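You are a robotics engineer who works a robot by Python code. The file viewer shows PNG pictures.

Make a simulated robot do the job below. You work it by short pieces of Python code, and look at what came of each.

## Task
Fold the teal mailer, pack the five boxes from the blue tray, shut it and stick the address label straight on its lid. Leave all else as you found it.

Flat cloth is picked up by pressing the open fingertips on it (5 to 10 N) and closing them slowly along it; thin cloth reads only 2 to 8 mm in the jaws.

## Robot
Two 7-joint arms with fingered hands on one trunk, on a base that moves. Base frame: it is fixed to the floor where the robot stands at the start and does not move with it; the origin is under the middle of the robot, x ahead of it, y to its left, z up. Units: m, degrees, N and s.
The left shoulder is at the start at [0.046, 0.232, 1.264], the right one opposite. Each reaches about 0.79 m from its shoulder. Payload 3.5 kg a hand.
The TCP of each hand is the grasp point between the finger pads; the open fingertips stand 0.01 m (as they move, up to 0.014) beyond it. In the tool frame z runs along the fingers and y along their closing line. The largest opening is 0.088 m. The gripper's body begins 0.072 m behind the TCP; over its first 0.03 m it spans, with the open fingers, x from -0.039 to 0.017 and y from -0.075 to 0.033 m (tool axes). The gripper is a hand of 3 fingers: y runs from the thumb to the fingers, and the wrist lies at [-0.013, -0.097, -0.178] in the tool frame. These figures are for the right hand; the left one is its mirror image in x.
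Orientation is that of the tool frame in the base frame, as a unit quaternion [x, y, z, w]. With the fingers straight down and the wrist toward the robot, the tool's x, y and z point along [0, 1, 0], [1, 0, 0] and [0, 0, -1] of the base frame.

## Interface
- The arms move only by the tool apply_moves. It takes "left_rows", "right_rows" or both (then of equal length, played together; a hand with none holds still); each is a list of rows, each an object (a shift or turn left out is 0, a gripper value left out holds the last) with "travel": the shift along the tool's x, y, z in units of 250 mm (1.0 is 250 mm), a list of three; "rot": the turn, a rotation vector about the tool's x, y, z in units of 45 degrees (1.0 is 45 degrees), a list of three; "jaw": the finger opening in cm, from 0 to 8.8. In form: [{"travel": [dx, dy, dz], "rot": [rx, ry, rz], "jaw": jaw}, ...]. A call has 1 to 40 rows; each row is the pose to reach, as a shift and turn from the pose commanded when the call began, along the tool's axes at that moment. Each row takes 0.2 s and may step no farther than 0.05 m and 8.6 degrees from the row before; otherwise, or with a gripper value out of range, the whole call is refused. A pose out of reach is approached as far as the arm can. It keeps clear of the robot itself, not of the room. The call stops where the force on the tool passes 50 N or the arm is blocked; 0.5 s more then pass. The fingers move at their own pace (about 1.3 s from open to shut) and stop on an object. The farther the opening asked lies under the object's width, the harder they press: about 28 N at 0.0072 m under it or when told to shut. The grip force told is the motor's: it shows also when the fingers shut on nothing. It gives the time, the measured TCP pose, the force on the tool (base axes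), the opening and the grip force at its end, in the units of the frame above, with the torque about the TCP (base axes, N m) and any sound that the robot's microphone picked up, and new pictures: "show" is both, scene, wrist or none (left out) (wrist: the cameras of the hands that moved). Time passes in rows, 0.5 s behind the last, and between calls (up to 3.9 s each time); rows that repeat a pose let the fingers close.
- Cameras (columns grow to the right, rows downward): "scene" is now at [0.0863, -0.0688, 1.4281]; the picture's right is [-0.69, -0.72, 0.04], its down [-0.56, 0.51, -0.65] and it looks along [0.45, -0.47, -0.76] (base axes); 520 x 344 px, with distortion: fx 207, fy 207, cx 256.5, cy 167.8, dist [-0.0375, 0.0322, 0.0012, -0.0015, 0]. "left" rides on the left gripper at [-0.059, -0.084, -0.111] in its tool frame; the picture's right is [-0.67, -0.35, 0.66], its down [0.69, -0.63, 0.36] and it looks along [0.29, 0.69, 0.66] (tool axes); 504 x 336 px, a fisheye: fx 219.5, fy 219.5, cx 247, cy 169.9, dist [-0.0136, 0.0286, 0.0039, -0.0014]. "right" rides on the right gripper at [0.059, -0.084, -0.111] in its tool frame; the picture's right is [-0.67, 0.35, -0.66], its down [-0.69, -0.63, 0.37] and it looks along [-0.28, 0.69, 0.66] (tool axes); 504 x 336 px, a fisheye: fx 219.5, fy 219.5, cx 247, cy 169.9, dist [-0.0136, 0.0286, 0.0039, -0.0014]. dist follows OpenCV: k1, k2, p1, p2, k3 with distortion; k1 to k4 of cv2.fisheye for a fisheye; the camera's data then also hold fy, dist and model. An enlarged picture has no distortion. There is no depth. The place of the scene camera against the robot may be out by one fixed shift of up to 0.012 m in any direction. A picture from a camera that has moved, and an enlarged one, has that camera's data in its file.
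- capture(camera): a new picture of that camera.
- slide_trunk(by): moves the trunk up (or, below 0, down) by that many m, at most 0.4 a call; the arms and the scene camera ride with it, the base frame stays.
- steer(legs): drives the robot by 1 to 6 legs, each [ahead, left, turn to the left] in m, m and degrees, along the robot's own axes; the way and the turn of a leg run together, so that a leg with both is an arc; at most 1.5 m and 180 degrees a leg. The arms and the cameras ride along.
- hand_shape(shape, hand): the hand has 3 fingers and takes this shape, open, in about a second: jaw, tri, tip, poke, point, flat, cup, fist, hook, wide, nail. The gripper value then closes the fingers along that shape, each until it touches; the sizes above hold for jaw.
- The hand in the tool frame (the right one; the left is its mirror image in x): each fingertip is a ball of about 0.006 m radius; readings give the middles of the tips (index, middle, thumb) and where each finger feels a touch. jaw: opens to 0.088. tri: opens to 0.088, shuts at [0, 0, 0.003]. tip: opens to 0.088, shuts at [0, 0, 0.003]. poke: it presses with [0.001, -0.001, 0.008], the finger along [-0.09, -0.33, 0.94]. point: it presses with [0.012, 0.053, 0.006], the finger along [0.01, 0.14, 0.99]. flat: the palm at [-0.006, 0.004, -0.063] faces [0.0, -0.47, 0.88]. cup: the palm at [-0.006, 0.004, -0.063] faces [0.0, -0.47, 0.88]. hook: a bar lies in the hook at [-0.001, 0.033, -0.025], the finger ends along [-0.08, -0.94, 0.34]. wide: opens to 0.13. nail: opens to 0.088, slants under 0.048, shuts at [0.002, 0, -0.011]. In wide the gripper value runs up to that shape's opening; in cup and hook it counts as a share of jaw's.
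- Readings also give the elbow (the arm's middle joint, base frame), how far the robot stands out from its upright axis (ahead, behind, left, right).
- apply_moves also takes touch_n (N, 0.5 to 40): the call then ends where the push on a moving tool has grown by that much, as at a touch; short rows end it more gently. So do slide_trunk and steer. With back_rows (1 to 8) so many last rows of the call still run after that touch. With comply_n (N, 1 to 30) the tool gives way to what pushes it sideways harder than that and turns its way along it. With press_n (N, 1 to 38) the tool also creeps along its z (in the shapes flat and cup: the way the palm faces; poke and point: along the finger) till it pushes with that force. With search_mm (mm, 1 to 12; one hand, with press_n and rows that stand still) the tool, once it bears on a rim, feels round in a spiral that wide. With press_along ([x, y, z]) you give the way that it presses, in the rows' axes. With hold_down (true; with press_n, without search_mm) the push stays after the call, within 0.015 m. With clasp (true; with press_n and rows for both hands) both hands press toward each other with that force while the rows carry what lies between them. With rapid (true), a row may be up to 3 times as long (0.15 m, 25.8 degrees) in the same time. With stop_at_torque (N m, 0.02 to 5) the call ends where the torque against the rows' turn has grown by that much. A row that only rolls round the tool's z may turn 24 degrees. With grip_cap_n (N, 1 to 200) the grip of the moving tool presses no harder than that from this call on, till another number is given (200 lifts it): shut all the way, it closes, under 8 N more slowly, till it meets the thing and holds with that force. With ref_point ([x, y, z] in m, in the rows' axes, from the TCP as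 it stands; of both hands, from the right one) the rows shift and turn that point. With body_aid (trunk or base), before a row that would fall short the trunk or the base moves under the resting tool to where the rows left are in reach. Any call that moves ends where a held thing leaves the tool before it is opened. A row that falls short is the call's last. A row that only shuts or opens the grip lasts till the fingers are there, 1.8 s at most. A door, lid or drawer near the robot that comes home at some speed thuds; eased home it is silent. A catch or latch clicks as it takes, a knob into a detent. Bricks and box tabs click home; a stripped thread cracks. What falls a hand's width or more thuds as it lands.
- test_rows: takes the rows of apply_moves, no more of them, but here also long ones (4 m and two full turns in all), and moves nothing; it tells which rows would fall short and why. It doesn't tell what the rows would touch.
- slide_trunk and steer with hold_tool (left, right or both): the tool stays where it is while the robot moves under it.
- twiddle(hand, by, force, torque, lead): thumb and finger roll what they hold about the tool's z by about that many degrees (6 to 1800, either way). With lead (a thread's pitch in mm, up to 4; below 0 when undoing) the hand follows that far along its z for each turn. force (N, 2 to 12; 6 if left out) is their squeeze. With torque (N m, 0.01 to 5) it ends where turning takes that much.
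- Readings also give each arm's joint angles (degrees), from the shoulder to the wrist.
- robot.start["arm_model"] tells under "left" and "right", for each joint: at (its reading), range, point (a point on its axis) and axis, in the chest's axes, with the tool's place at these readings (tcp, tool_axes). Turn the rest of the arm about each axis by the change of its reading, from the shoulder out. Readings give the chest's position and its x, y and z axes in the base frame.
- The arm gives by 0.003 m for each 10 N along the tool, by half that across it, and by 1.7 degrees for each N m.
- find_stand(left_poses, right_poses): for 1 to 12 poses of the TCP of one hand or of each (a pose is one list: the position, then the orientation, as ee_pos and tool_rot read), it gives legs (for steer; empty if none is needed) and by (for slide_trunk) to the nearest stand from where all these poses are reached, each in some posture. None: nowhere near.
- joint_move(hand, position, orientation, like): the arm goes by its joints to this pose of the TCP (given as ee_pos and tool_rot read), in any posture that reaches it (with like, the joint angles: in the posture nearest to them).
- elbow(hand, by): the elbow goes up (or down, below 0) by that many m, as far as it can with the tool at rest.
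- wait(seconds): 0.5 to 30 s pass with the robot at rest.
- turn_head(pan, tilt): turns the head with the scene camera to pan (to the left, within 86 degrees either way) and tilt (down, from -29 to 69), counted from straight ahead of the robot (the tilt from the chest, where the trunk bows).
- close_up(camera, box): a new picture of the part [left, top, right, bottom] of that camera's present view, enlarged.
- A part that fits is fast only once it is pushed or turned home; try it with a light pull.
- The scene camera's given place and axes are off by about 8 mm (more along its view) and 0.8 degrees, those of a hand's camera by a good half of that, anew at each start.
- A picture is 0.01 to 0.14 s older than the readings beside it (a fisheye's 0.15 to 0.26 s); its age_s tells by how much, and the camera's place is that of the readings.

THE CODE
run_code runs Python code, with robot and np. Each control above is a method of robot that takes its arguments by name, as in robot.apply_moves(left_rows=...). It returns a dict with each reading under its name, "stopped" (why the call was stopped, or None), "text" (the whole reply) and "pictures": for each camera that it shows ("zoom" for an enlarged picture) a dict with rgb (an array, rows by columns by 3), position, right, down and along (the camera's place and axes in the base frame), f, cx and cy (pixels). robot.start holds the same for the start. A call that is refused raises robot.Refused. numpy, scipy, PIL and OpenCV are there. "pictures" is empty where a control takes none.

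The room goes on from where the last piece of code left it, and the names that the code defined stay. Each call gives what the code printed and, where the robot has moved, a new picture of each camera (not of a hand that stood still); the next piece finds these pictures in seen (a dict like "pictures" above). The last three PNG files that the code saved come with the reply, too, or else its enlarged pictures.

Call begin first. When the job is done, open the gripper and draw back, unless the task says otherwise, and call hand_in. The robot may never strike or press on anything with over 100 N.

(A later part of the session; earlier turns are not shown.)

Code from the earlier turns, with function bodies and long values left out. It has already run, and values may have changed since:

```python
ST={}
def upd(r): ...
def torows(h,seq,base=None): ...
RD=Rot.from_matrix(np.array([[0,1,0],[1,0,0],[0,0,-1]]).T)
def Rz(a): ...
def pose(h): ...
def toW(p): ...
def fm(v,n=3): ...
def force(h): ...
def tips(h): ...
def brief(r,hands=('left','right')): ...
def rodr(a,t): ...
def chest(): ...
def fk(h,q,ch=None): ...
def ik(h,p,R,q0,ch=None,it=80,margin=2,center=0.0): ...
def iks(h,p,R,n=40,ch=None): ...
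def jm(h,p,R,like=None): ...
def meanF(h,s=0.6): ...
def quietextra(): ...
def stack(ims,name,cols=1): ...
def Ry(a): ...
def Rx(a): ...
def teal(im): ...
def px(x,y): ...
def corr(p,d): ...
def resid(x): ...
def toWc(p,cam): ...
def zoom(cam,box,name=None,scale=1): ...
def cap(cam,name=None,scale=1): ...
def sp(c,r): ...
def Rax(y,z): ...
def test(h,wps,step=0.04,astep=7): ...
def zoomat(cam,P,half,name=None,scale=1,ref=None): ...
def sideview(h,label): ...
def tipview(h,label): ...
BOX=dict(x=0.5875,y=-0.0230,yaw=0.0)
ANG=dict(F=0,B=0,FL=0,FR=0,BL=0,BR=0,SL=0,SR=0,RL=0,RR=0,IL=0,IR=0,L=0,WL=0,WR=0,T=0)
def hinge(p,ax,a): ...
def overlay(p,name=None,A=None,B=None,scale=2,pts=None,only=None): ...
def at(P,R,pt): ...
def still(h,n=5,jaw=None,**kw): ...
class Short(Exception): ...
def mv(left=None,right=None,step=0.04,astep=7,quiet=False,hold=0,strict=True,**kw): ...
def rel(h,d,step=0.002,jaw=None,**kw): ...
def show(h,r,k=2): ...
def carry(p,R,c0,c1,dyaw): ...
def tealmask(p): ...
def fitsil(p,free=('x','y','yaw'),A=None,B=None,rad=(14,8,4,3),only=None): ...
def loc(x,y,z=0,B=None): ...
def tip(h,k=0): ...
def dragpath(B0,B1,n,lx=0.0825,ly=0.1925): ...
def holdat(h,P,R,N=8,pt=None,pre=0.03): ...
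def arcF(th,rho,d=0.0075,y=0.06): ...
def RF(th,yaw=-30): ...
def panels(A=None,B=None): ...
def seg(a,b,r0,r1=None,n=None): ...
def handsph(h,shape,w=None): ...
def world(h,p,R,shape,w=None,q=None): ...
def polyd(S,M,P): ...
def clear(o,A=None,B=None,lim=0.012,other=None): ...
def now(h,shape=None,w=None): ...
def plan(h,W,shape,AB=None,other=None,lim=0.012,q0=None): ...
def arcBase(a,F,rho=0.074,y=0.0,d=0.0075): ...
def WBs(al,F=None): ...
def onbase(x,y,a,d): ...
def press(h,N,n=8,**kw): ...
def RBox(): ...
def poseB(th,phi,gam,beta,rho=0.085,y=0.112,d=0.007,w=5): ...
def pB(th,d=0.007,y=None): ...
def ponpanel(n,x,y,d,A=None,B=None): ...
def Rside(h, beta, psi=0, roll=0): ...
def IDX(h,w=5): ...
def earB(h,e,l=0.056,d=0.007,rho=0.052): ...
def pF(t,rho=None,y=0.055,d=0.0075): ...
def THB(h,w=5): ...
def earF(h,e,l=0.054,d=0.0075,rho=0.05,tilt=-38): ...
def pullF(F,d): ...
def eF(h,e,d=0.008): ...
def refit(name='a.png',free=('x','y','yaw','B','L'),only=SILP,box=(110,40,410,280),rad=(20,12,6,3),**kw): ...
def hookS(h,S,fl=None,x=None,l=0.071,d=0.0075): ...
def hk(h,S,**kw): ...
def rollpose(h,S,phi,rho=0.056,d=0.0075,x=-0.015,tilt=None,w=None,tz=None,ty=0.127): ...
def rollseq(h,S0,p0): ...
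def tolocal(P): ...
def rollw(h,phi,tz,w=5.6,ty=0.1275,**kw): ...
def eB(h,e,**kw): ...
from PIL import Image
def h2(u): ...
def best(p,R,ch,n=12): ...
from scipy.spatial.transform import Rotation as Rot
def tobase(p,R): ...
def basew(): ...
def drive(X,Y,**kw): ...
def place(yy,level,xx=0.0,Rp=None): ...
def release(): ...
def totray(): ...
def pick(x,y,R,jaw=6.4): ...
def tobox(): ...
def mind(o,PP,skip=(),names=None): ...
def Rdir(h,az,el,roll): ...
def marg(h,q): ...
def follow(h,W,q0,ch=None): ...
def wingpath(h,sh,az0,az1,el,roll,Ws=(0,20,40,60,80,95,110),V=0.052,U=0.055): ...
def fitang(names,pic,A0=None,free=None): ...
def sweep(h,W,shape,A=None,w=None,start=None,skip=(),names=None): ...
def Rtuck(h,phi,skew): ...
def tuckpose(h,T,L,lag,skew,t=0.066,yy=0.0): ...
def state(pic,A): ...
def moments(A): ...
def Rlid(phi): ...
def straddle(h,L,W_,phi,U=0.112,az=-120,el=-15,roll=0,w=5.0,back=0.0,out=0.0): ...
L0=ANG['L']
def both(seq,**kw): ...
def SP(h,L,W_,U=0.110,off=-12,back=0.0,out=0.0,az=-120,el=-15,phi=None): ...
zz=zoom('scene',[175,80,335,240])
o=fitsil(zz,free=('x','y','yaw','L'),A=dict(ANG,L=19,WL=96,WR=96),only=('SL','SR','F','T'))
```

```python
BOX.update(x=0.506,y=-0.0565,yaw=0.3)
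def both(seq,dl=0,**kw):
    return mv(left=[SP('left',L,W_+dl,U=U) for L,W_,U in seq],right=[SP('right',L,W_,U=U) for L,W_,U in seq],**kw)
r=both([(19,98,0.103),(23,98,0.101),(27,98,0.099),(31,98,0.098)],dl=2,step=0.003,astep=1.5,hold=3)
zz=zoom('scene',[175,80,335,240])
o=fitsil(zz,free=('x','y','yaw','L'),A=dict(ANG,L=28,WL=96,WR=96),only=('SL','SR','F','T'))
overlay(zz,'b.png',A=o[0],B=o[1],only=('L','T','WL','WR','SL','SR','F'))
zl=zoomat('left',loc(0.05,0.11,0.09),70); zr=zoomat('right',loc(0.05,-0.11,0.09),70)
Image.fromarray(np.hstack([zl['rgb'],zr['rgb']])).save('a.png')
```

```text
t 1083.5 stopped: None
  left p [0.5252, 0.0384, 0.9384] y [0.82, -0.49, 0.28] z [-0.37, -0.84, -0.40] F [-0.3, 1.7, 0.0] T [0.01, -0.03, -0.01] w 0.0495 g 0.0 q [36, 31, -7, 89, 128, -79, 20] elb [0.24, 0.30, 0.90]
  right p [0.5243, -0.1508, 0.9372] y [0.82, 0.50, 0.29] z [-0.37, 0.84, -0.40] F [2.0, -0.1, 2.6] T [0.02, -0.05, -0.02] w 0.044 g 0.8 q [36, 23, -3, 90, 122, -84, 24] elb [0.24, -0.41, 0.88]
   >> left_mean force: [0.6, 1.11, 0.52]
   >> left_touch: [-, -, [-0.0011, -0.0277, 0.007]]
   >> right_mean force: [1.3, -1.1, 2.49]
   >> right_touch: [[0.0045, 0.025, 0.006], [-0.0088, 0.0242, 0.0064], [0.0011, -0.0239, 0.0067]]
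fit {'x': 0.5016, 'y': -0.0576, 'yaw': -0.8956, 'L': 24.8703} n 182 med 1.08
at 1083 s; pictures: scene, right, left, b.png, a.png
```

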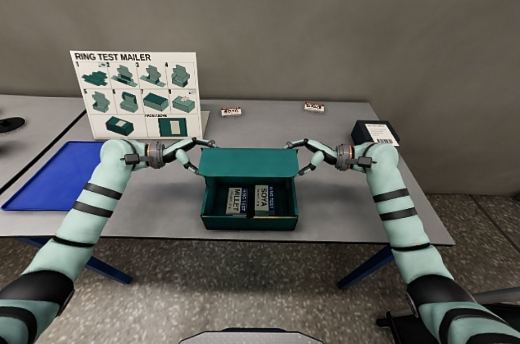

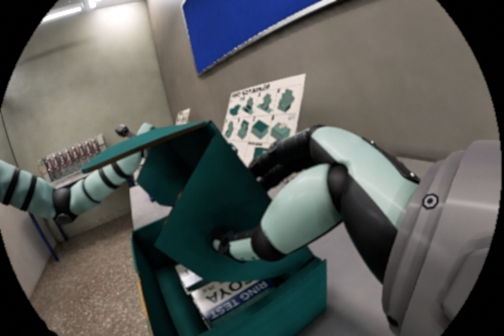

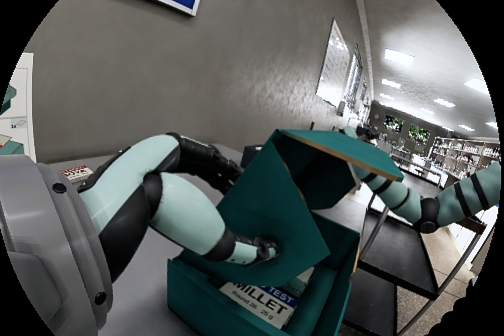

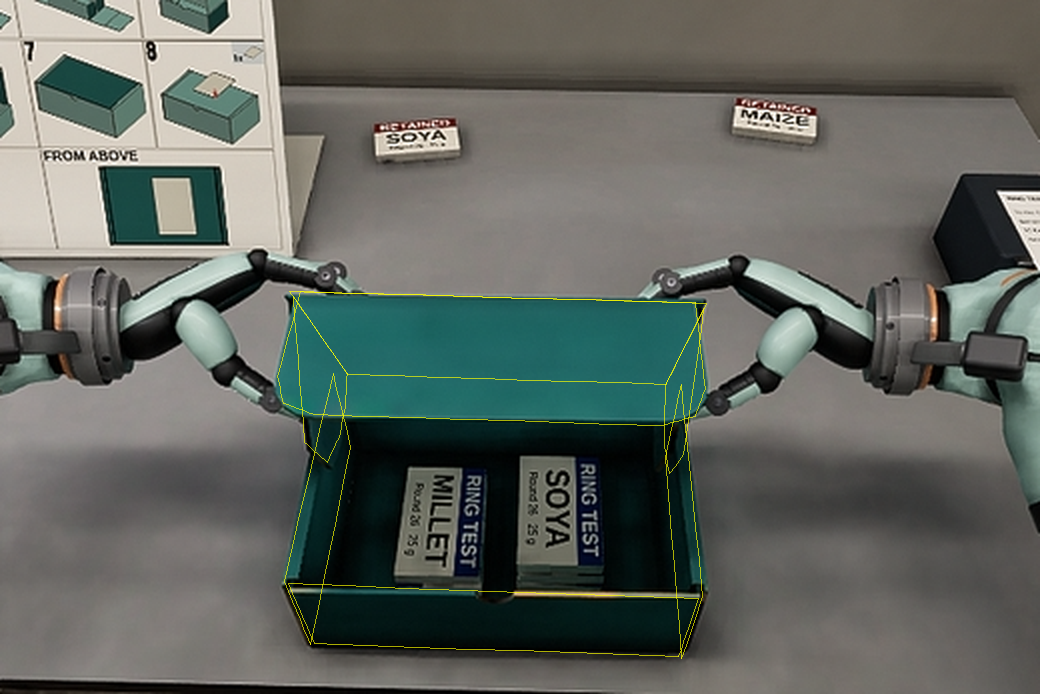

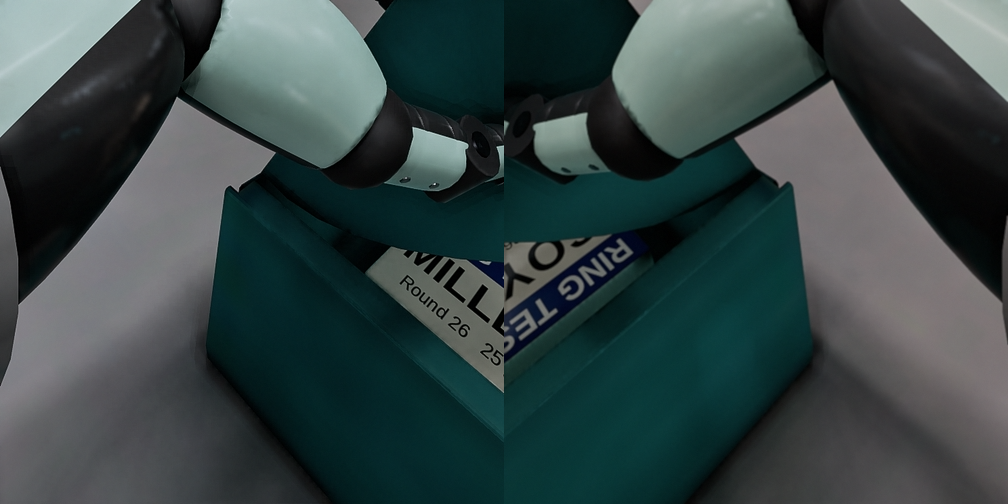

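```python
BOX.update(x=0.5025,y=-0.0575,yaw=-0.7)
def both(seq,dl=0,bl=0,**kw):
    return mv(left=[SP('left',L,W_+dl,U=U,back=bl,off=-14) for L,W_,U in seq],right=[SP('right',L,W_,U=U,off=-14) for L,W_,U in seq],**kw)
r=both([(30,97,0.098),(35,97,0.097),(40,97,0.097),(47,97,0.097)],dl=1.5,bl=-0.002,step=0.003,astep=1.5,hold=3)
zz=zoom('scene',[175,80,335,240])
o=fitsil(zz,free=('x','y','yaw','L'),A=dict(ANG,L=45,WL=96,WR=96),only=('SL','SR','F','T','L'))
overlay(zz,'b.png',A=o[0],B=o[1],only=('L','T','WL','WR','SL','SR','F'))
zl=zoomat('left',loc(0.02,0.11,0.09),90); zr=zoomat('right',loc(0.02,-0.11,0.09),90)
Image.fromarray(np.hstack([zl['rgb'],zr['rgb']])).save('a.png')
```

```text
t 1087.8 stopped: None
  left p [0.5006, 0.0352, 0.9165] y [0.72, -0.51, 0.47] z [-0.27, -0.83, -0.48] F [0.8, 0.1, 1.7] T [-0.04, -0.01, 0.00] w 0.0499 g 0.1 q [30, 26, -3, 93, 126, -81, 5] elb [0.21, 0.29, 0.87]
  right p [0.5023, -0.1559, 0.9210] y [0.73, 0.49, 0.47] z [-0.26, 0.84, -0.48] F [-0.3, -1.5, 0.6] T [-0.03, 0.02, -0.01] w 0.0452 g 0.9 q [29, 20, 0, 96, 119, -83, 10] elb [0.21, -0.40, 0.86]
   >> left_mean force: [0.96, 0.22, 3.03]
   >> left_touch: [[-0.0051, 0.0271, 0.0062], [0.008, 0.0262, 0.0064], [-0.0013, -0.0279, 0.0074]]
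   >> right_mean force: [-0.54, -1.52, 0.42]
   >> right_touch: [[0.0042, 0.0248, 0.0067], -, [0.0009, -0.0258, 0.0067]]
fit {'x': 0.4967, 'y': -0.059, 'yaw': 0.3575, 'L': 40.8176} n 236 med 0.92
at 1088 s; pictures: scene, right, left, b.png, a.png
```

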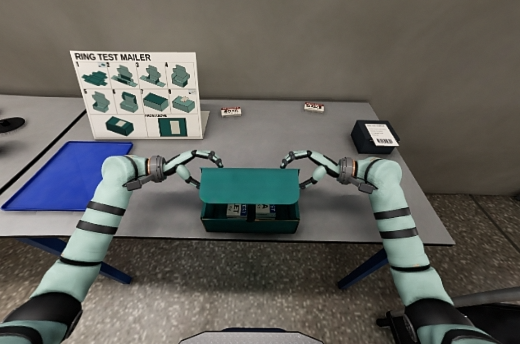

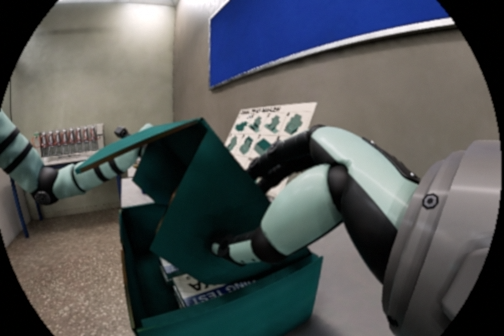

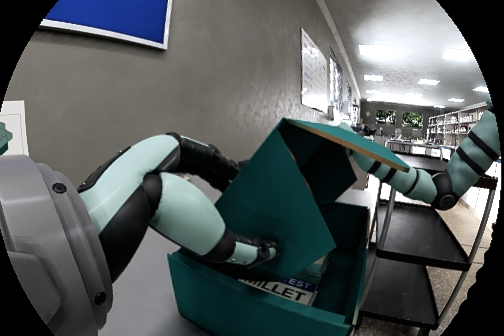

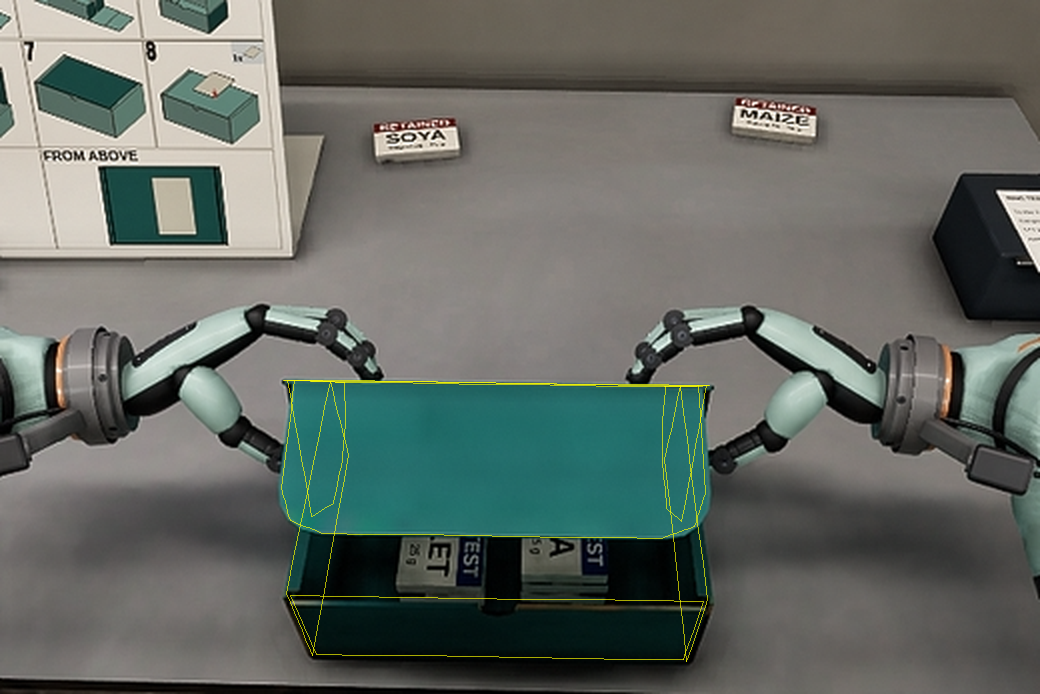

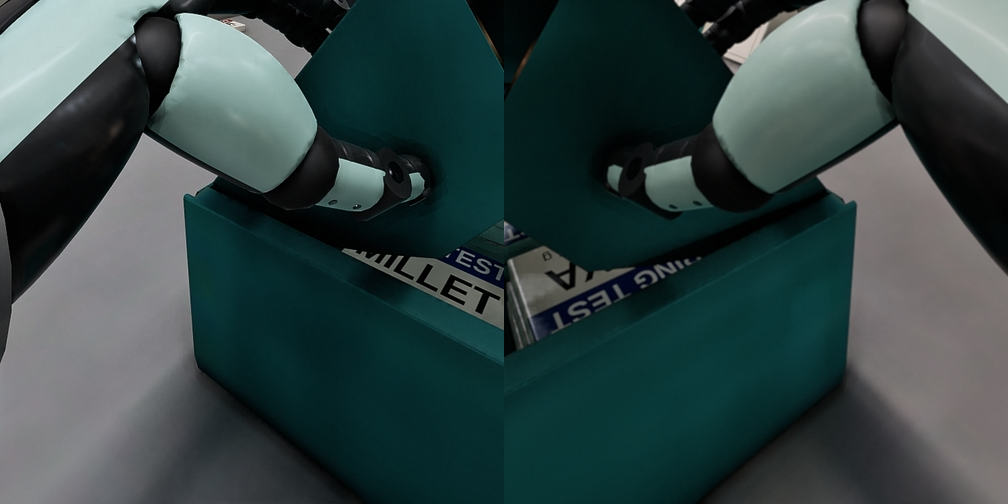

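```python
pl_=cap('left'); pr_=cap('right')
ol=fitsil(pl_,free=('x','L','T'),A=o[0],B=o[1],only=('SL','F','T','L','WL'))
orr=fitsil(pr_,free=('x','L','T'),A=o[0],B=o[1],only=('SR','F','T','L','WR'))
zl=zoom('left',[150,110,380,336]); zr=zoom('right',[110,110,340,336])
overlay(zl,'a.png',A=ol[0],B=ol[1],only=('L','T','WL','SL','IL','RL','F'))
overlay(zr,'b.png',A=orr[0],B=orr[1],only=('L','T','WR','SR','IR','RR','F'))
print(tolocal(pl_['position']) )
```

```text
fit {'x': 0.4908, 'L': 39.1044, 'T': 70.2015} n 171 med 0.94
fit {'x': 0.4901, 'L': 39.4954, 'T': 72.8796} n 174 med 2.0
[-0.0769  0.218   0.1984]
at 1088 s; pictures: a.png, b.png
```

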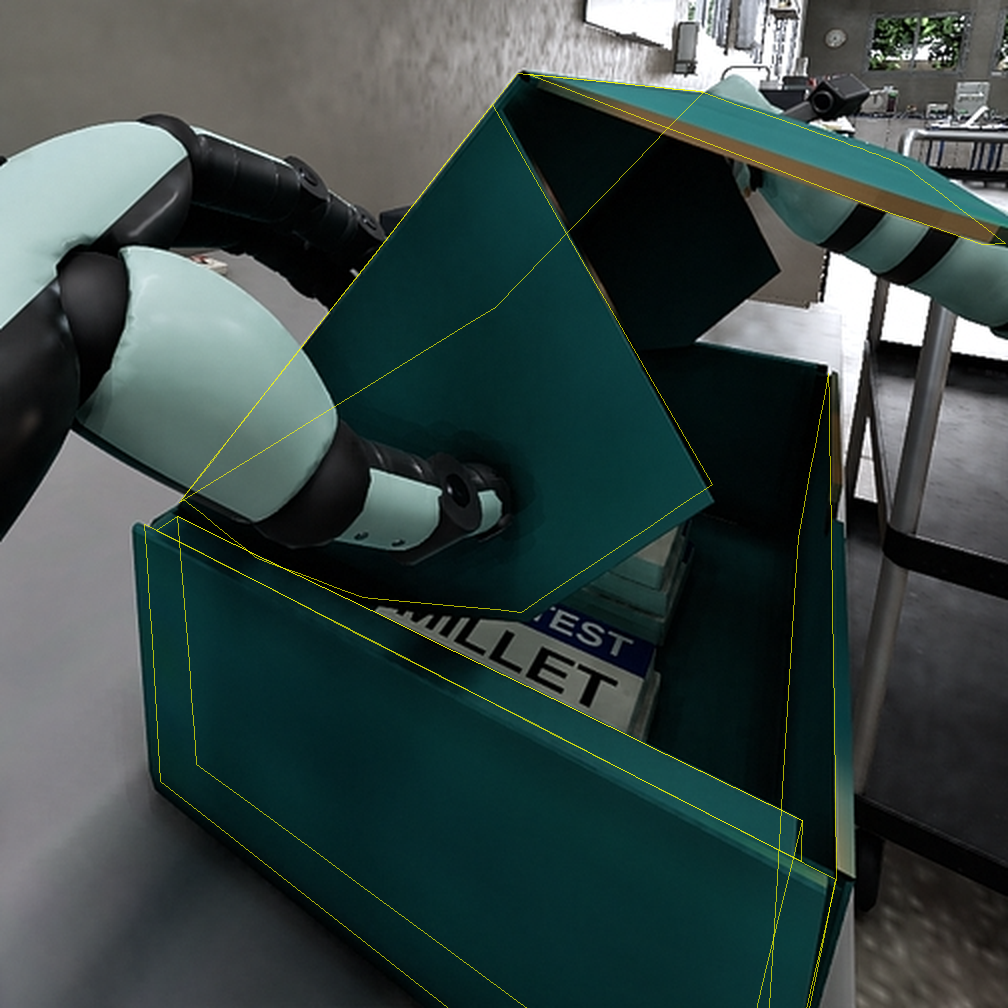

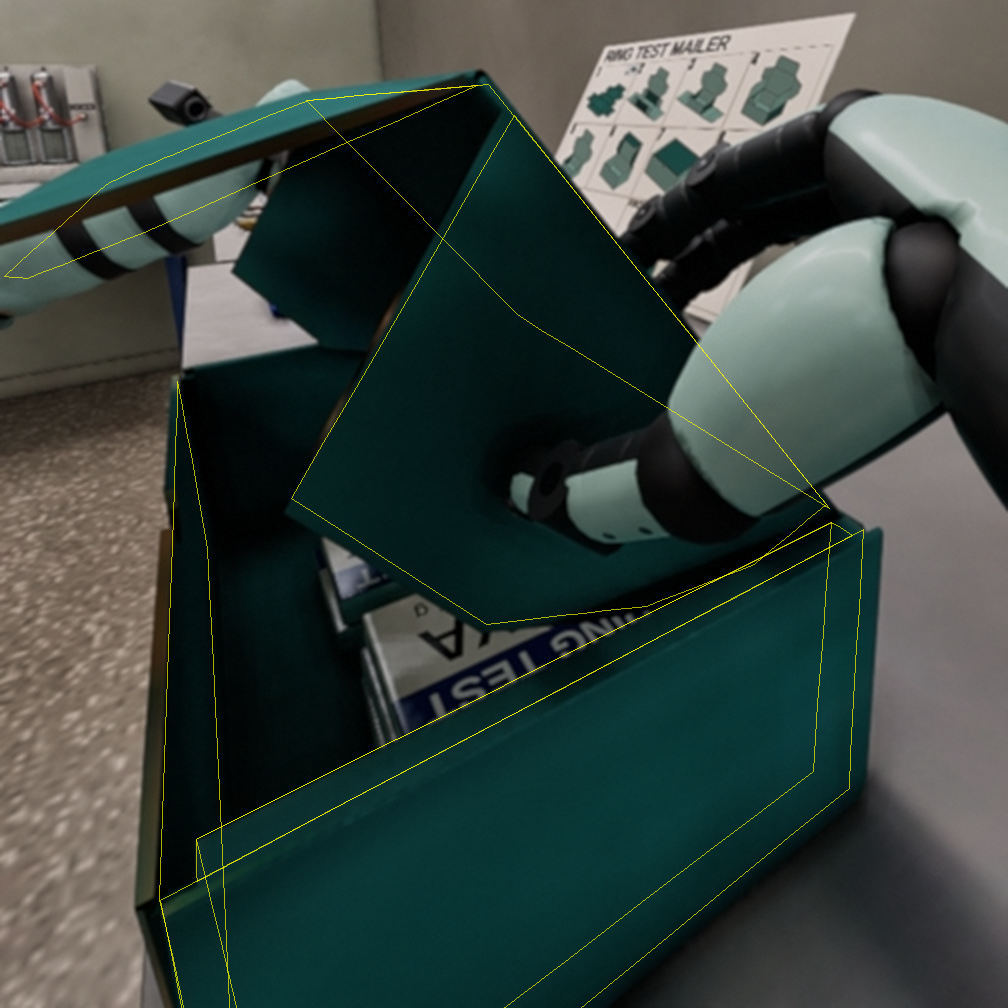

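```python
BOX.update(x=0.4945,y=-0.059,yaw=0.3); ANG.update(T=69)
for h in ('left','right'):
    print(h,[tolocal(t).round(4).tolist() for t in tips(h)], (SP(h,41.5,97,U=0.092,phi=33)[0]-pose(h)[0]).round(4))
seq=[(43,97,0.0915,33),(48,96,0.0905,36),(53,95,0.090,38)]
Wl=[SP('left',L,W_,U=U,phi=ph) for L,W_,U,ph in seq]; Wr=[SP('right',L,W_,U=U,phi=ph) for L,W_,U,ph in seq]
A=dict(ANG,L=53,WL=95,WR=95)
print(mind(world('left',*Wl[-1],'jaw',5),panels(A),names=('SL','RL','IL','T')),mind(world('right',*Wr[-1],'jaw',4.5),panels(A),names=('SR','RR','IR','T')))
r=mv(left=Wl,right=Wr,step=0.003,astep=1.5,hold=3)
zz=zoom('scene',[175,80,335,240])
o=fitsil(zz,free=('x','y','yaw','L'),A=dict(ANG,L=51,WL=96,WR=96),only=('SL','SR','F','T','L'))
overlay(zz,'b.png',A=o[0],B=o[1],only=('L','T','WL','WR','SL','SR','F'))
pl_=cap('left'); ol=fitsil(pl_,free=('x','L','T'),A=o[0],B=o[1],only=('SL','F','T','L','WL'))
```

```text
left [[0.0245, 0.075, 0.1531], [0.0342, 0.0776, 0.1434], [-0.0167, 0.1077, 0.1191]] [-0.0008  0.0015  0.0062]
right [[0.0233, -0.0782, 0.156], [0.0338, -0.0816, 0.146], [-0.0141, -0.11, 0.1247]] [0.0002 0.0007 0.0041]
(np.float64(0.01404820317877747), 'thumb/IL') (np.float64(0.017886229356878256), 'thumb/IR')
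t 1090.1 stopped: None
  left p [0.4957, 0.0384, 0.9036] y [0.68, -0.50, 0.53] z [-0.22, -0.84, -0.50] F [0.5, 0.4, 1.3] T [-0.02, -0.01, 0.02] w 0.0493 g 0.0 q [28, 25, -2, 94, 126, -81, -1] elb [0.20, 0.28, 0.87]
  right p [0.4949, -0.1571, 0.9074] y [0.68, 0.50, 0.53] z [-0.22, 0.84, -0.50] F [0.1, 0.4, 2.6] T [-0.00, -0.02, -0.04] w 0.0465 g 0.4 q [28, 18, 2, 96, 120, -86, 4] elb [0.20, -0.39, 0.85]
   >> left_mean force: [0.18, 0.9, 1.42]
   >> left_touch: [[-0.0042, 0.0277, 0.0058], [0.0093, 0.0271, 0.005], [-0.0012, -0.0286, 0.0072]]
   >> right_mean force: [0.0, -0.37, 2.5]
   >> right_touch: [[0.0043, 0.0251, 0.0064], [-0.0096, 0.026, 0.0058], [0.0014, -0.0265, 0.0073]]
fit {'x': 0.4911, 'y': -0.0598, 'yaw': -0.0854, 'L': 48.0978} n 196 med 1.0
fit {'x': 0.4886, 'L': 48.073, 'T': 67.7183} n 189 med 1.01
at 1090 s; pictures: scene, right, left, b.png
```

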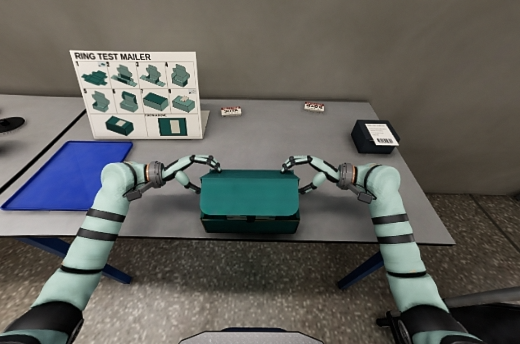

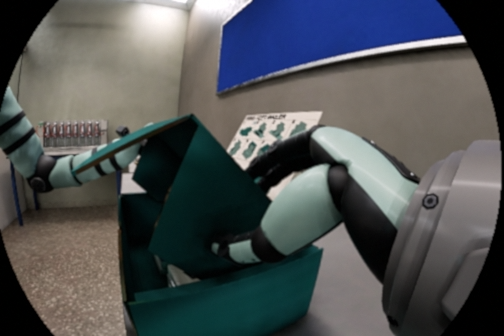

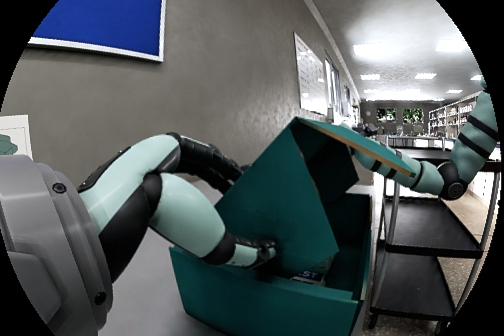

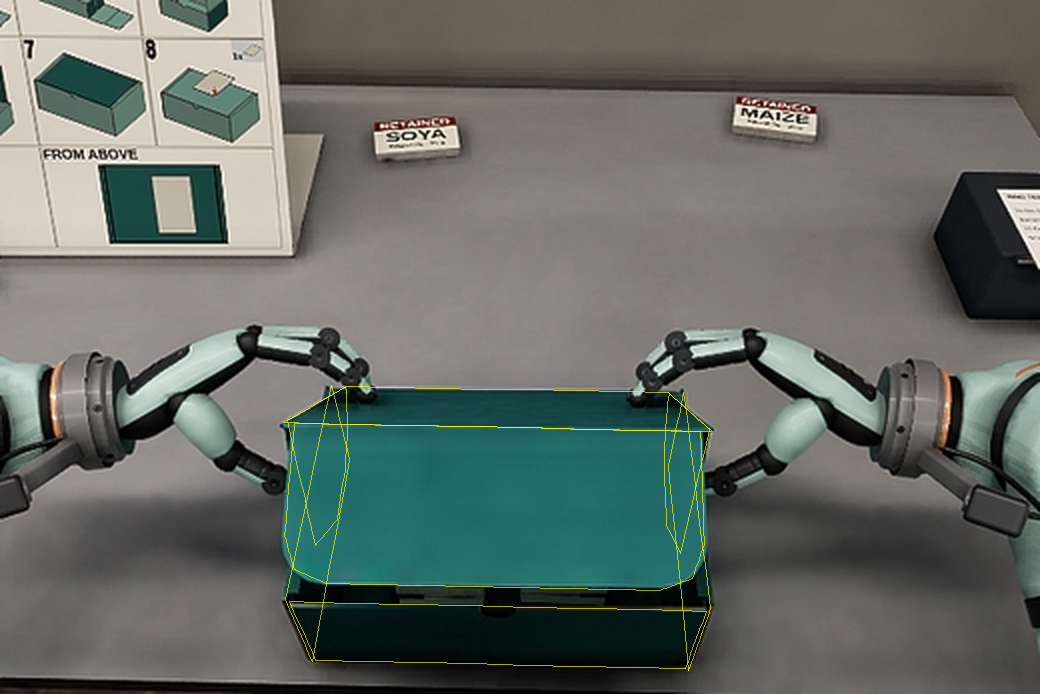

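```python
BOX.update(x=0.490,y=-0.0597,yaw=0.0); ANG.update(L=48.5,WL=91,WR=93,T=68)
RA=RBox()*Ry(-8)*Rz(-90)*RD
print(RA.apply([0,0,1]),RA.apply([0,1,0]))
def AP(L,U=0.062,gap=0.0,yy=0.0,R=None,w=3.5):
    R=RA if R is None else R
    hs=handsph('left','jaw',w); T3=R.apply(np.array([hs[k][-1,:3] for k in ('index','middle','thumb')]))
    A=dict(ANG,L=L)
    O=ponpanel('L',0.1615,0,0,A); eu=(ponpanel('L',0.2615,0,0,A)-O)/0.1; en=-(ponpanel('L',0.1615,0,0.1,A)-O)/0.1; ey=RBox().apply([0,1,0])
    return O+eu*U+ey*yy+en*(-0.0075-gap-(T3@en).max()),R
p,R=pose('left')
Wl=[SP('left',51,95,U=0.090,phi=38,back=0.010,out=0.012)+(5.0,),SP('left',51,95,U=0.090,phi=38,back=0.02,out=0.055)+(5.0,),
    (AP(48.5,gap=0.03,yy=0.15)[0],Rdir('left',-100,-60,30),3.5),AP(48.5,gap=0.025,yy=0.08)+(3.5,),AP(48.5,gap=0.012)+(3.5,)]
print(test('left',Wl+[AP(48.5),AP(57),AP(70),AP(90)])); print(sweep('left',Wl,'jaw'))
plan('left',Wl+[AP(48.5)+(3.5,)],'jaw',other=now('right'),lim=0.03)
```

```text
[ 0.1392 -0.     -0.9903] [ 0. -1.  0.]
every row is in reach
left fingertips at the last pose, as now bent (base frame): [[0.419, -0.29, 0.874], [0.432, -0.295, 0.876], [0.45, -0.234, 0.876]]
[(6, 'thumb/WL'), (9, 'middle/L'), (28, 'index/L'), (23, 'thumb/L'), (12, 'index/L')]
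0 [0.498, 0.048, 0.915] e0.000 [28, 26, -1, 94, 127, -81, 0] elb [0.21, 0.29, 0.87] thumb/WL:6 middle/L:7 index/L:8 middle/WL:14 index/WL:16 thumb/RL:24 thumb/SL:24 thumb/IL:26
1 [0.504, 0.091, 0.922] e0.000 [29, 30, 2, 91, 133, -86, 0] elb [0.21, 0.31, 0.88] index/L:28 index/WL:28 middle/L:29 middle/WL:29
2 [0.550, 0.090, 0.939] e0.000 [55, 53, -31, 110, 88, -100, 112] elb [0.29, 0.37, 1.01] 
3 [0.547, 0.020, 0.936] e0.000 [64, 41, -34, 93, 112, -95, -13] elb [0.34, 0.30, 1.01] index/L:25 thumb/L:29 thumb/WL:29
4 [0.538, -0.060, 0.926] e0.000 [69, 32, -40, 90, 104, -91, -7] elb [0.36, 0.25, 1.01] index/L:12 thumb/L:16 middle/L:23
5 [0.530, -0.060, 0.917] e0.000 [67, 32, -41, 92, 103, -90, -7] elb [0.36, 0.26, 1.01] index/L:0 thumb/L:4 middle/L:11
at 1090 s; pictures: scene
```

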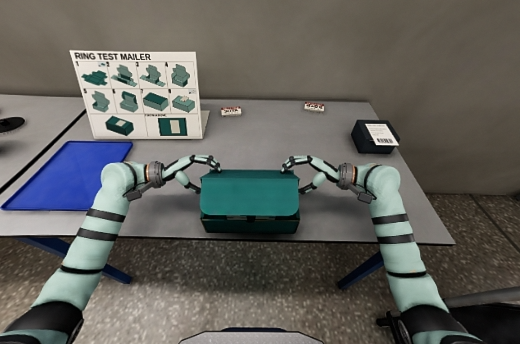

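```python
RA=RBox()*Ry(-8)*Rz(-84)*RD
def slerp(R0,R1,t): return Rot.from_rotvec((R1*R0.inv()).as_rotvec()*t)*R0
r=mv(left=Wl[:2],step=0.004,hold=3)
zz=zoom('scene',[175,80,335,240])
o=fitsil(zz,free=('x','y','yaw','L'),A=ANG,only=('SL','SR','F','T','L'))
W2=[(AP(48.5,gap=0.03,yy=0.14)[0],slerp(Wl[1][1],RA,0.6),3.5),AP(48.5,gap=0.025,yy=0.07)+(3.5,),AP(48.5,gap=0.012)+(3.5,)]
t=test('left',W2); s=sweep('left',W2,'jaw',A=o[0]); print(t,s)
if 'every row' in t and min(v[0] for v in s)>4 and abs(o[1]['yaw'])<3 and o[0]['L']>44:
    r=mv(left=W2,step=0.015,astep=5,hold=3)
    zz=zoom('scene',[175,80,335,240])
    o=fitsil(zz,free=('x','y','yaw','L'),A=ANG,only=('SL','SR','F','T'))
overlay(zz,'b.png',A=o[0],B=o[1],only=('L','T','WL','WR','SL','SR','F'))
```

```text
t 1094.1 stopped: None
  left p [0.5033, 0.0910, 0.9231] y [0.68, -0.50, 0.54] z [-0.22, -0.84, -0.50] F [0.0, -0.3, 0.5] T [0.00, -0.01, -0.02] w 0.05 g 0.0 q [29, 31, 2, 91, 134, -86, -0] elb [0.21, 0.31, 0.88]
   >> left_mean force: [-0.13, 0.27, -0.43]
   >> right_mean force: [0.5, -0.84, 2.76]
   >> right_touch: [[0.0043, 0.0253, 0.0064], [-0.0097, 0.0257, 0.0055], [0.0006, -0.026, 0.0067]]
fit {'x': 0.4908, 'y': -0.0594, 'yaw': -0.0009, 'L': 47.8247} n 199 med 1.01
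every row is in reach
left fingertips at the last pose, as now bent (base frame): [[0.452, -0.305, 0.92], [0.465, -0.309, 0.921], [0.476, -0.246, 0.92]] [(26, 'index/L'), (23, 'thumb/L'), (11, 'thumb/L')]
t 1099.3 stopped: None
  left p [0.5380, -0.0596, 0.9233] y [0.11, -0.99, 0.01] z [0.14, 0.01, -0.99] F [0.2, 0.8, -0.6] T [-0.01, 0.02, -0.03] w 0.0343 g 0.1 q [61, 24, -28, 94, 96, -102, 2] elb [0.34, 0.23, 0.97]
   >> left_mean force: [0.07, 0.03, -0.34]
   >> right_mean force: [0.72, -0.31, 2.25]
   >> right_touch: [[0.0049, 0.0246, 0.0058], [-0.0103, 0.0266, 0.0064], [0.0016, -0.0266, 0.0072]]
fit {'x': 0.4903, 'y': -0.0592, 'yaw': 0.0613, 'L': 52.2914} n 132 med 1.47
at 1099 s; pictures: scene, left, b.png
```

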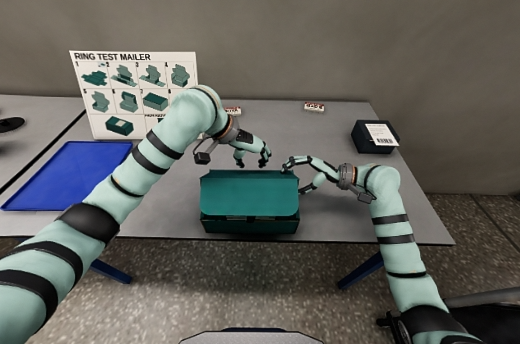

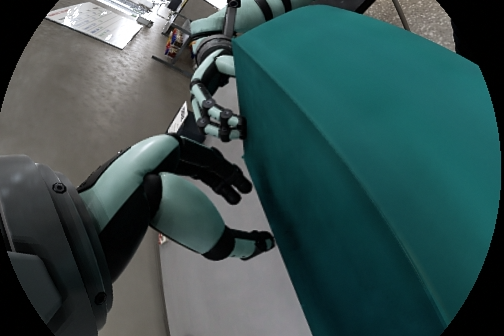

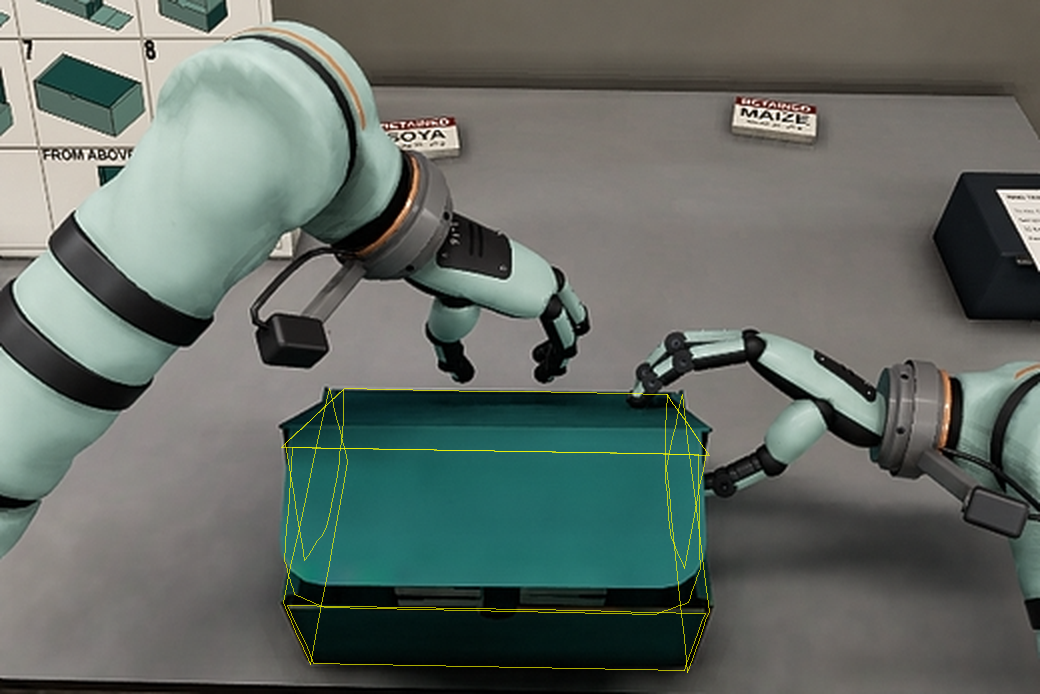

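```python
r=mv(left=[AP(48,U=0.066,gap=0.002),AP(50,U=0.064),AP(54,U=0.062)],step=0.0015,hold=3)
print([tolocal(t).round(4).tolist() for t in tips('left')])
zz=zoom('scene',[175,80,335,240])
o=fitsil(zz,free=('x','y','yaw','L'),A=dict(ANG,L=51),only=('SL','SR','F','T','L'))
overlay(zz,'b.png',A=o[0],B=o[1],only=('L','T','WL','WR','SL','SR','F'))
```

```text
t 1103.2 stopped: None
  left p [0.5256, -0.0585, 0.9146] y [0.11, -0.99, 0.02] z [0.14, -0.01, -0.99] F [1.0, 0.5, 3.4] T [-0.10, -0.00, 0.01] w 0.0341 g 0.0 q [59, 25, -29, 97, 95, -102, 2] elb [0.33, 0.23, 0.96]
   >> left_mean force: [0.96, -0.51, 3.48]
   >> left_touch: [[-0.008, 0.0249, 0.0112], -, -]
   >> right_mean force: [0.28, -0.53, -0.06]
   >> right_touch: [-, -, [0.0003, -0.0293, 0.0069]]
[[0.0339, -0.0221, 0.1307], [0.0475, -0.0212, 0.1319], [0.0328, 0.0251, 0.1318]]
fit {'x': 0.4909, 'y': -0.0597, 'yaw': -0.2575, 'L': 51.6263} n 187 med 1.23
at 1103 s; pictures: scene, right, left, b.png
```

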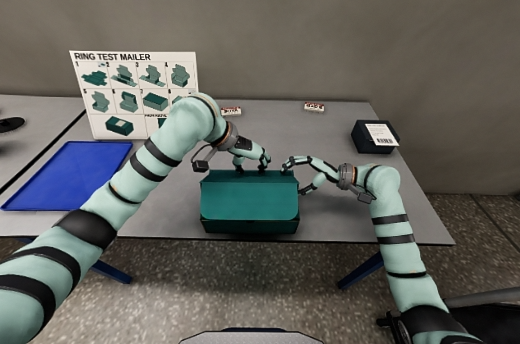

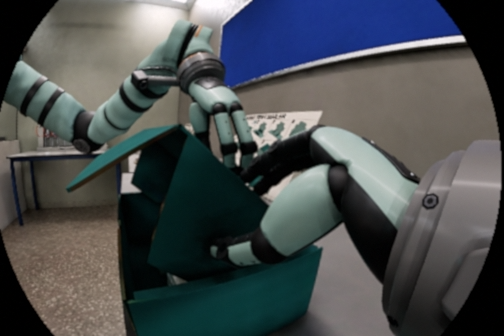

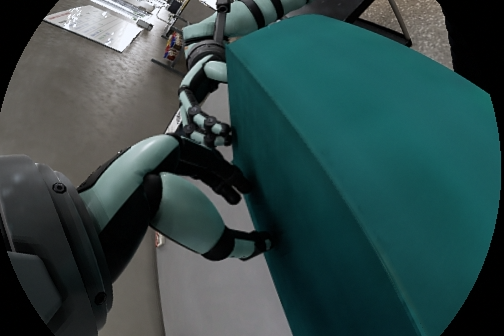

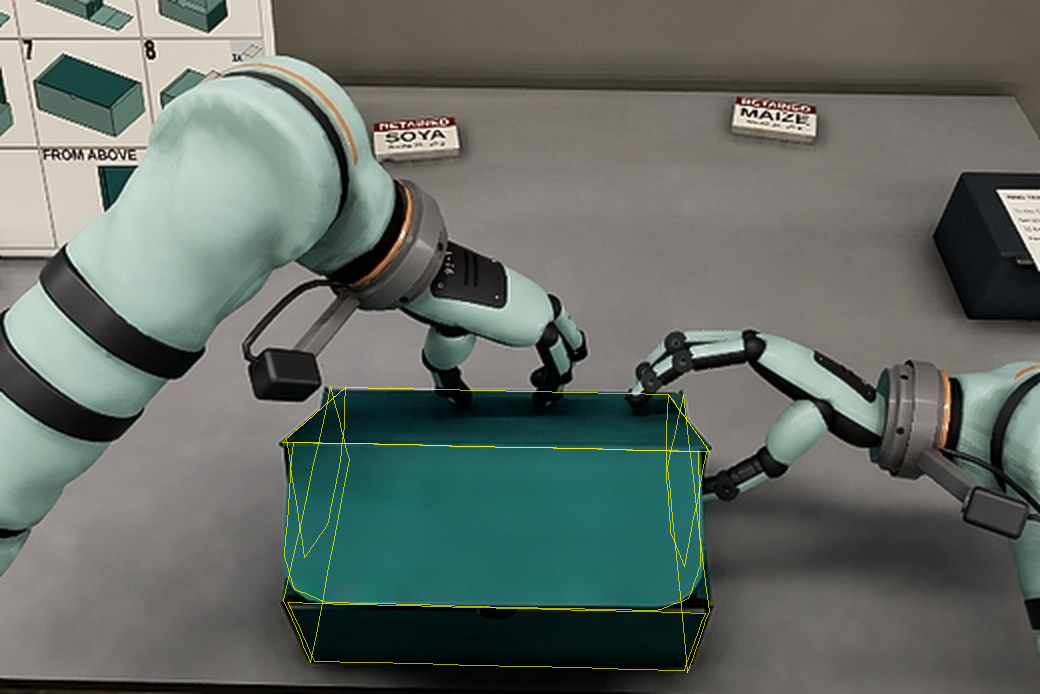

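```python
BOX.update(x=0.4905,y=-0.0596,yaw=-0.1); ANG.update(L=52,WR=90,WL=90)
p,R=pose('right')
r=mv(right=[(p+np.array([0.003,-0.015,0.004]),R,5.0),(p+np.array([0.005,-0.07,0.02]),R,5.0)],step=0.006,hold=2)
def BP(L,T,t=0.062,gap=0.0,yy=-0.01,az=-55,el=-25,roll=0,zmin=None):
    R=Rdir('right',az,el,roll)
    hs=handsph('right','jaw',0); T3=R.apply(np.array([hs[k][-1,:3] for k in ('index','middle','thumb')]))
    A=dict(ANG,L=L,T=T)
    O=ponpanel('T',0.310,0,0,A); et=(ponpanel('T',0.410,0,0,A)-O)/0.1; en=-(ponpanel('T',0.310,0,0.1,A)-O)/0.1; ey=RBox().apply([0,1,0])
    k=int(np.argmax(T3@en))
    return O+et*t+ey*yy-en*(0.0078+gap)-T3[k],R
sq=[(52,68,0.062,0.012),(52,68,0.062,0),(52,80,0.062,0),(53,92,0.062,0),(55,105,0.062,0),(64,105,0.046,0)]
for az,el,roll in [(-55,-25,0),(-45,-20,-20),(-35,-20,-30),(-65,-15,-10)]:
    W=[BP(L,T,t,g,az=az,el=el,roll=roll) for L,T,t,g in sq]
    cl=[mind(world('right',*w,'jaw',0),panels(dict(ANG,L=s[0],T=s[1])),skip=[('index','T',7),('middle','T',7),('thumb','T',6)]) for w,s in zip(W,sq)]
    q,e=ik('right',*W[0],np.array(ST['right_joint angles'])); qs,em=follow('right',W,q)
    print(az,el,roll,[(round(c[0]*1000),c[1]) for c in cl],round(em,3),qs[0].round(),qs[-1].round(),W[0][0].round(3),W[-1][0].round(3))
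```

```text
t 1106.3 stopped: None
  right p [0.5011, -0.2274, 0.9249] y [0.68, 0.50, 0.53] z [-0.22, 0.84, -0.50] F [-0.6, -0.2, -0.5] T [0.02, 0.01, -0.04] w 0.0501 g 0.1 q [28, 27, 6, 93, 131, -90, 5] elb [0.21, -0.43, 0.87]
   >> left_mean force: [0.11, -0.14, 1.84]
   >> left_touch: [-, -, [-0.0027, -0.0274, 0.0107]]
   >> right_mean force: [0.05, 0.11, -0.24]
-55 -25 0 [(12, 'middle/T'), (0, 'middle/T'), (-2, 'middle/T'), (-4, 'middle/T'), (-6, 'middle/T'), (-6, 'middle/T')] 0.016 [-19. -21. -45. 142. -11. -68.  82.] [-16. -15. -35. 133.  -8. -53.  84.] [ 0.382 -0.064  0.955] [ 0.408 -0.068  0.886]
-45 -20 -20 [(17, 'middle/T'), (5, 'middle/T'), (3, 'middle/T'), (1, 'middle/T'), (-2, 'middle/T'), (-3, 'middle/T')] 0.001 [-33. -21. -47. 138. -21. -29.  58.] [-26. -20. -36. 127. -19. -20.  59.] [ 0.38  -0.062  0.952] [ 0.41  -0.062  0.895]
-35 -20 -30 [(21, 'middle/T'), (9, 'middle/T'), (7, 'middle/T'), (5, 'middle/T'), (2, 'middle/T'), (0, 'middle/T')] 0.059 [-47. -21. -51. 132. -18.  -7.  29.] [-32. -21. -39. 122. -74.  -7.  94.] [ 0.38  -0.061  0.95 ] [ 0.41  -0.061  0.893]
-65 -15 -10 [(12, 'middle/T'), (0, 'middle/T'), (-3, 'middle/T'), (-5, 'middle/T'), (-7, 'middle/T'), (-7, 'middle/T')] 0.003 [-24. -21. -31. 142.  30. -52.  43.] [-18. -16. -23. 131.  35. -41.  38.] [ 0.379 -0.066  0.953] [ 0.409 -0.066  0.897]
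at 1106 s; pictures: scene, right
```

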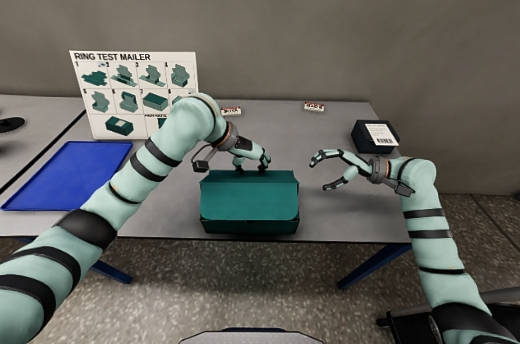

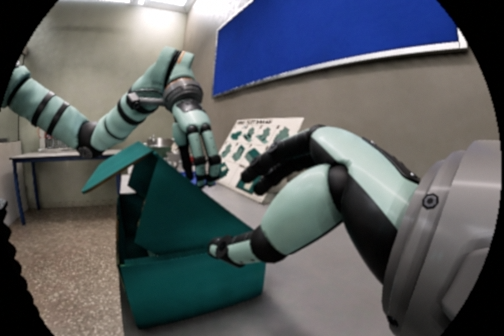

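```python
def BP(L,T,t=0.062,gap=0.0,yy=-0.005,phi=60,skew=30):
    R=Rtuck('right',phi,skew)
    hs=handsph('right','jaw',0); T3=R.apply(np.array([hs[k][-1,:3] for k in ('index','middle','thumb')]))
    A=dict(ANG,L=L,T=T)
    O=ponpanel('T',0.310,0,0,A); et=(ponpanel('T',0.410,0,0,A)-O)/0.1; en=-(ponpanel('T',0.310,0,0.1,A)-O)/0.1; ey=RBox().apply([0,1,0])
    k=int(np.argmax(T3@en))
    return O+et*t+ey*yy-en*(0.0078+gap)-T3[k],R,k
c0,Rc=chest(); print(c0)
for dx in (-0.08,-0.12):
  ch=(c0+np.array([dx,0,0]),Rc)
  print(dx,'left',ik('left',*pose('left'),np.array(ST['left_joint angles']),ch=ch), ik('left',*AP(90),np.array(ST['left_joint angles']),ch=ch))
  for phi,skew in [(45,20),(60,25),(60,45),(75,35)]:
    W=[BP(L,T,t,g,phi=phi,skew=skew) for L,T,t,g in sq]
    cl=[mind(world('right',*w[:2],'jaw',0),panels(dict(ANG,L=s[0],T=s[1])),skip=[('index','T',7),('middle','T',7),('thumb','T',6)]) for w,s in zip(W,sq)]
    q,e=ik('right',*W[0][:2],np.array([50,30,-60,115,0,-80,110.]),ch=ch); qs,em=follow('right',W,q,ch=ch)
    print('  ',phi,skew,[w[2] for w in W],[(round(c[0]*1000),c[1]) for c in cl],round(em,3),qs[0].round(),qs[-1].round())
pr_=cap('right'); orr=fitsil(pr_,free=('x','L','T'),A=ANG,only=('SR','F','T','L','WR'))
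zr=zoom('right',[70,120,290,336]); overlay(zr,'b.png',A=orr[0],B=orr[1],only=('L','T','WR','SR','IR','RR','F'))
```

```text
[ 0.0326 -0.071   1.1226]
-0.08 left (array([ 68.3308,  18.784 , -25.2813,  71.0965,  94.2904, -98.1224, -15.0102]), np.float64(3.246878803558335e-05)) (array([ 62.2499,  18.3344, -26.2569,  76.1946,  90.403 , -95.7301, -15.2025]), np.float64(5.8165304196608945e-06))
   45 20 [2, 2, 1, 1, 1, 1] [(24, 'thumb/T'), (12, 'thumb/T'), (11, 'middle/T'), (7, 'middle/T'), (2, 'middle/T'), (-1, 'middle/T')] 0.0 [ 45.  30. -58. 132.  -0. -95. 108.] [ 43.  31. -65. 122. -12. -86. 115.]
   60 25 [2, 2, 2, 1, 1, 1] [(21, 'thumb/T'), (9, 'thumb/T'), (11, 'thumb/T'), (11, 'middle/T'), (7, 'middle/T'), (4, 'middle/T')] 0.0 [ 43.  36. -66. 129. -28. -81. 116.] [ 41.  33. -71. 115. -40. -75. 127.]
   60 45 [2, 2, 1, 1, 1, 1] [(18, 'thumb/T'), (6, 'thumb/T'), (12, 'middle/T'), (9, 'middle/T'), (5, 'middle/T'), (2, 'middle/T')] 0.0 [ 40.  44. -61. 125. -46. -51. 133.] [ 36.  39. -64. 112. -64. -47. 147.]
   75 35 [2, 2, 2, 2, 1, 1] [(16, 'thumb/T'), (4, 'thumb/T'), (7, 'thumb/T'), (10, 'thumb/T'), (8, 'wrist/table'), (0, 'wrist/table')] 0.0 [ 42.  41. -69. 121. -59. -66. 135.] [ 40.  35. -72. 104. -71. -67. 150.]
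-0.12 left (array([ 75.1125,  15.4905, -23.1087,  54.2455,  93.2854, -94.982 , -25.6764]), np.float64(8.779580797684685e-05)) (array([ 68.509 ,  15.4446, -24.1956,  61.111 ,  90.1314, -92.8794, -24.6775]), np.float64(1.0486012028002666e-05))
   45 20 [2, 2, 1, 1, 1, 1] [(24, 'thumb/T'), (12, 'thumb/T'), (11, 'middle/T'), (7, 'middle/T'), (2, 'middle/T'), (-1, 'middle/T')] 0.0 [ 49.  32. -57. 126.   1. -88. 108.] [ 47.  31. -63. 115. -11. -79. 115.]
   60 25 [2, 2, 2, 1, 1, 1] [(21, 'thumb/T'), (9, 'thumb/T'), (11, 'thumb/T'), (11, 'middle/T'), (7, 'middle/T'), (4, 'middle/T')] 0.0 [ 46.  36. -63. 122. -26. -75. 118.] [ 44.  33. -68. 109. -39. -70. 129.]
   60 45 [2, 2, 1, 1, 1, 1] [(18, 'thumb/T'), (6, 'thumb/T'), (12, 'middle/T'), (9, 'middle/T'), (5, 'middle/T'), (2, 'middle/T')] 0.0 [ 42.  43. -58. 118. -47. -45. 135.] [ 39.  37. -60. 104. -68. -42. 151.]
   75 35 [2, 2, 2, 2, 1, 1] [(16, 'thumb/T'), (4, 'thumb/T'), (7, 'thumb/T'), (10, 'thumb/T'), (8, 'wrist/table'), (0, 'wrist/table')] 0.0 [ 44.  40. -66. 114. -60. -61. 138.] [ 43.  34. -70.  97. -72. -63. 154.]
fit {'x': 0.4898, 'L': 50.7307, 'T': 71.7303} n 248 med 0.6
at 1106 s; pictures: b.png
```

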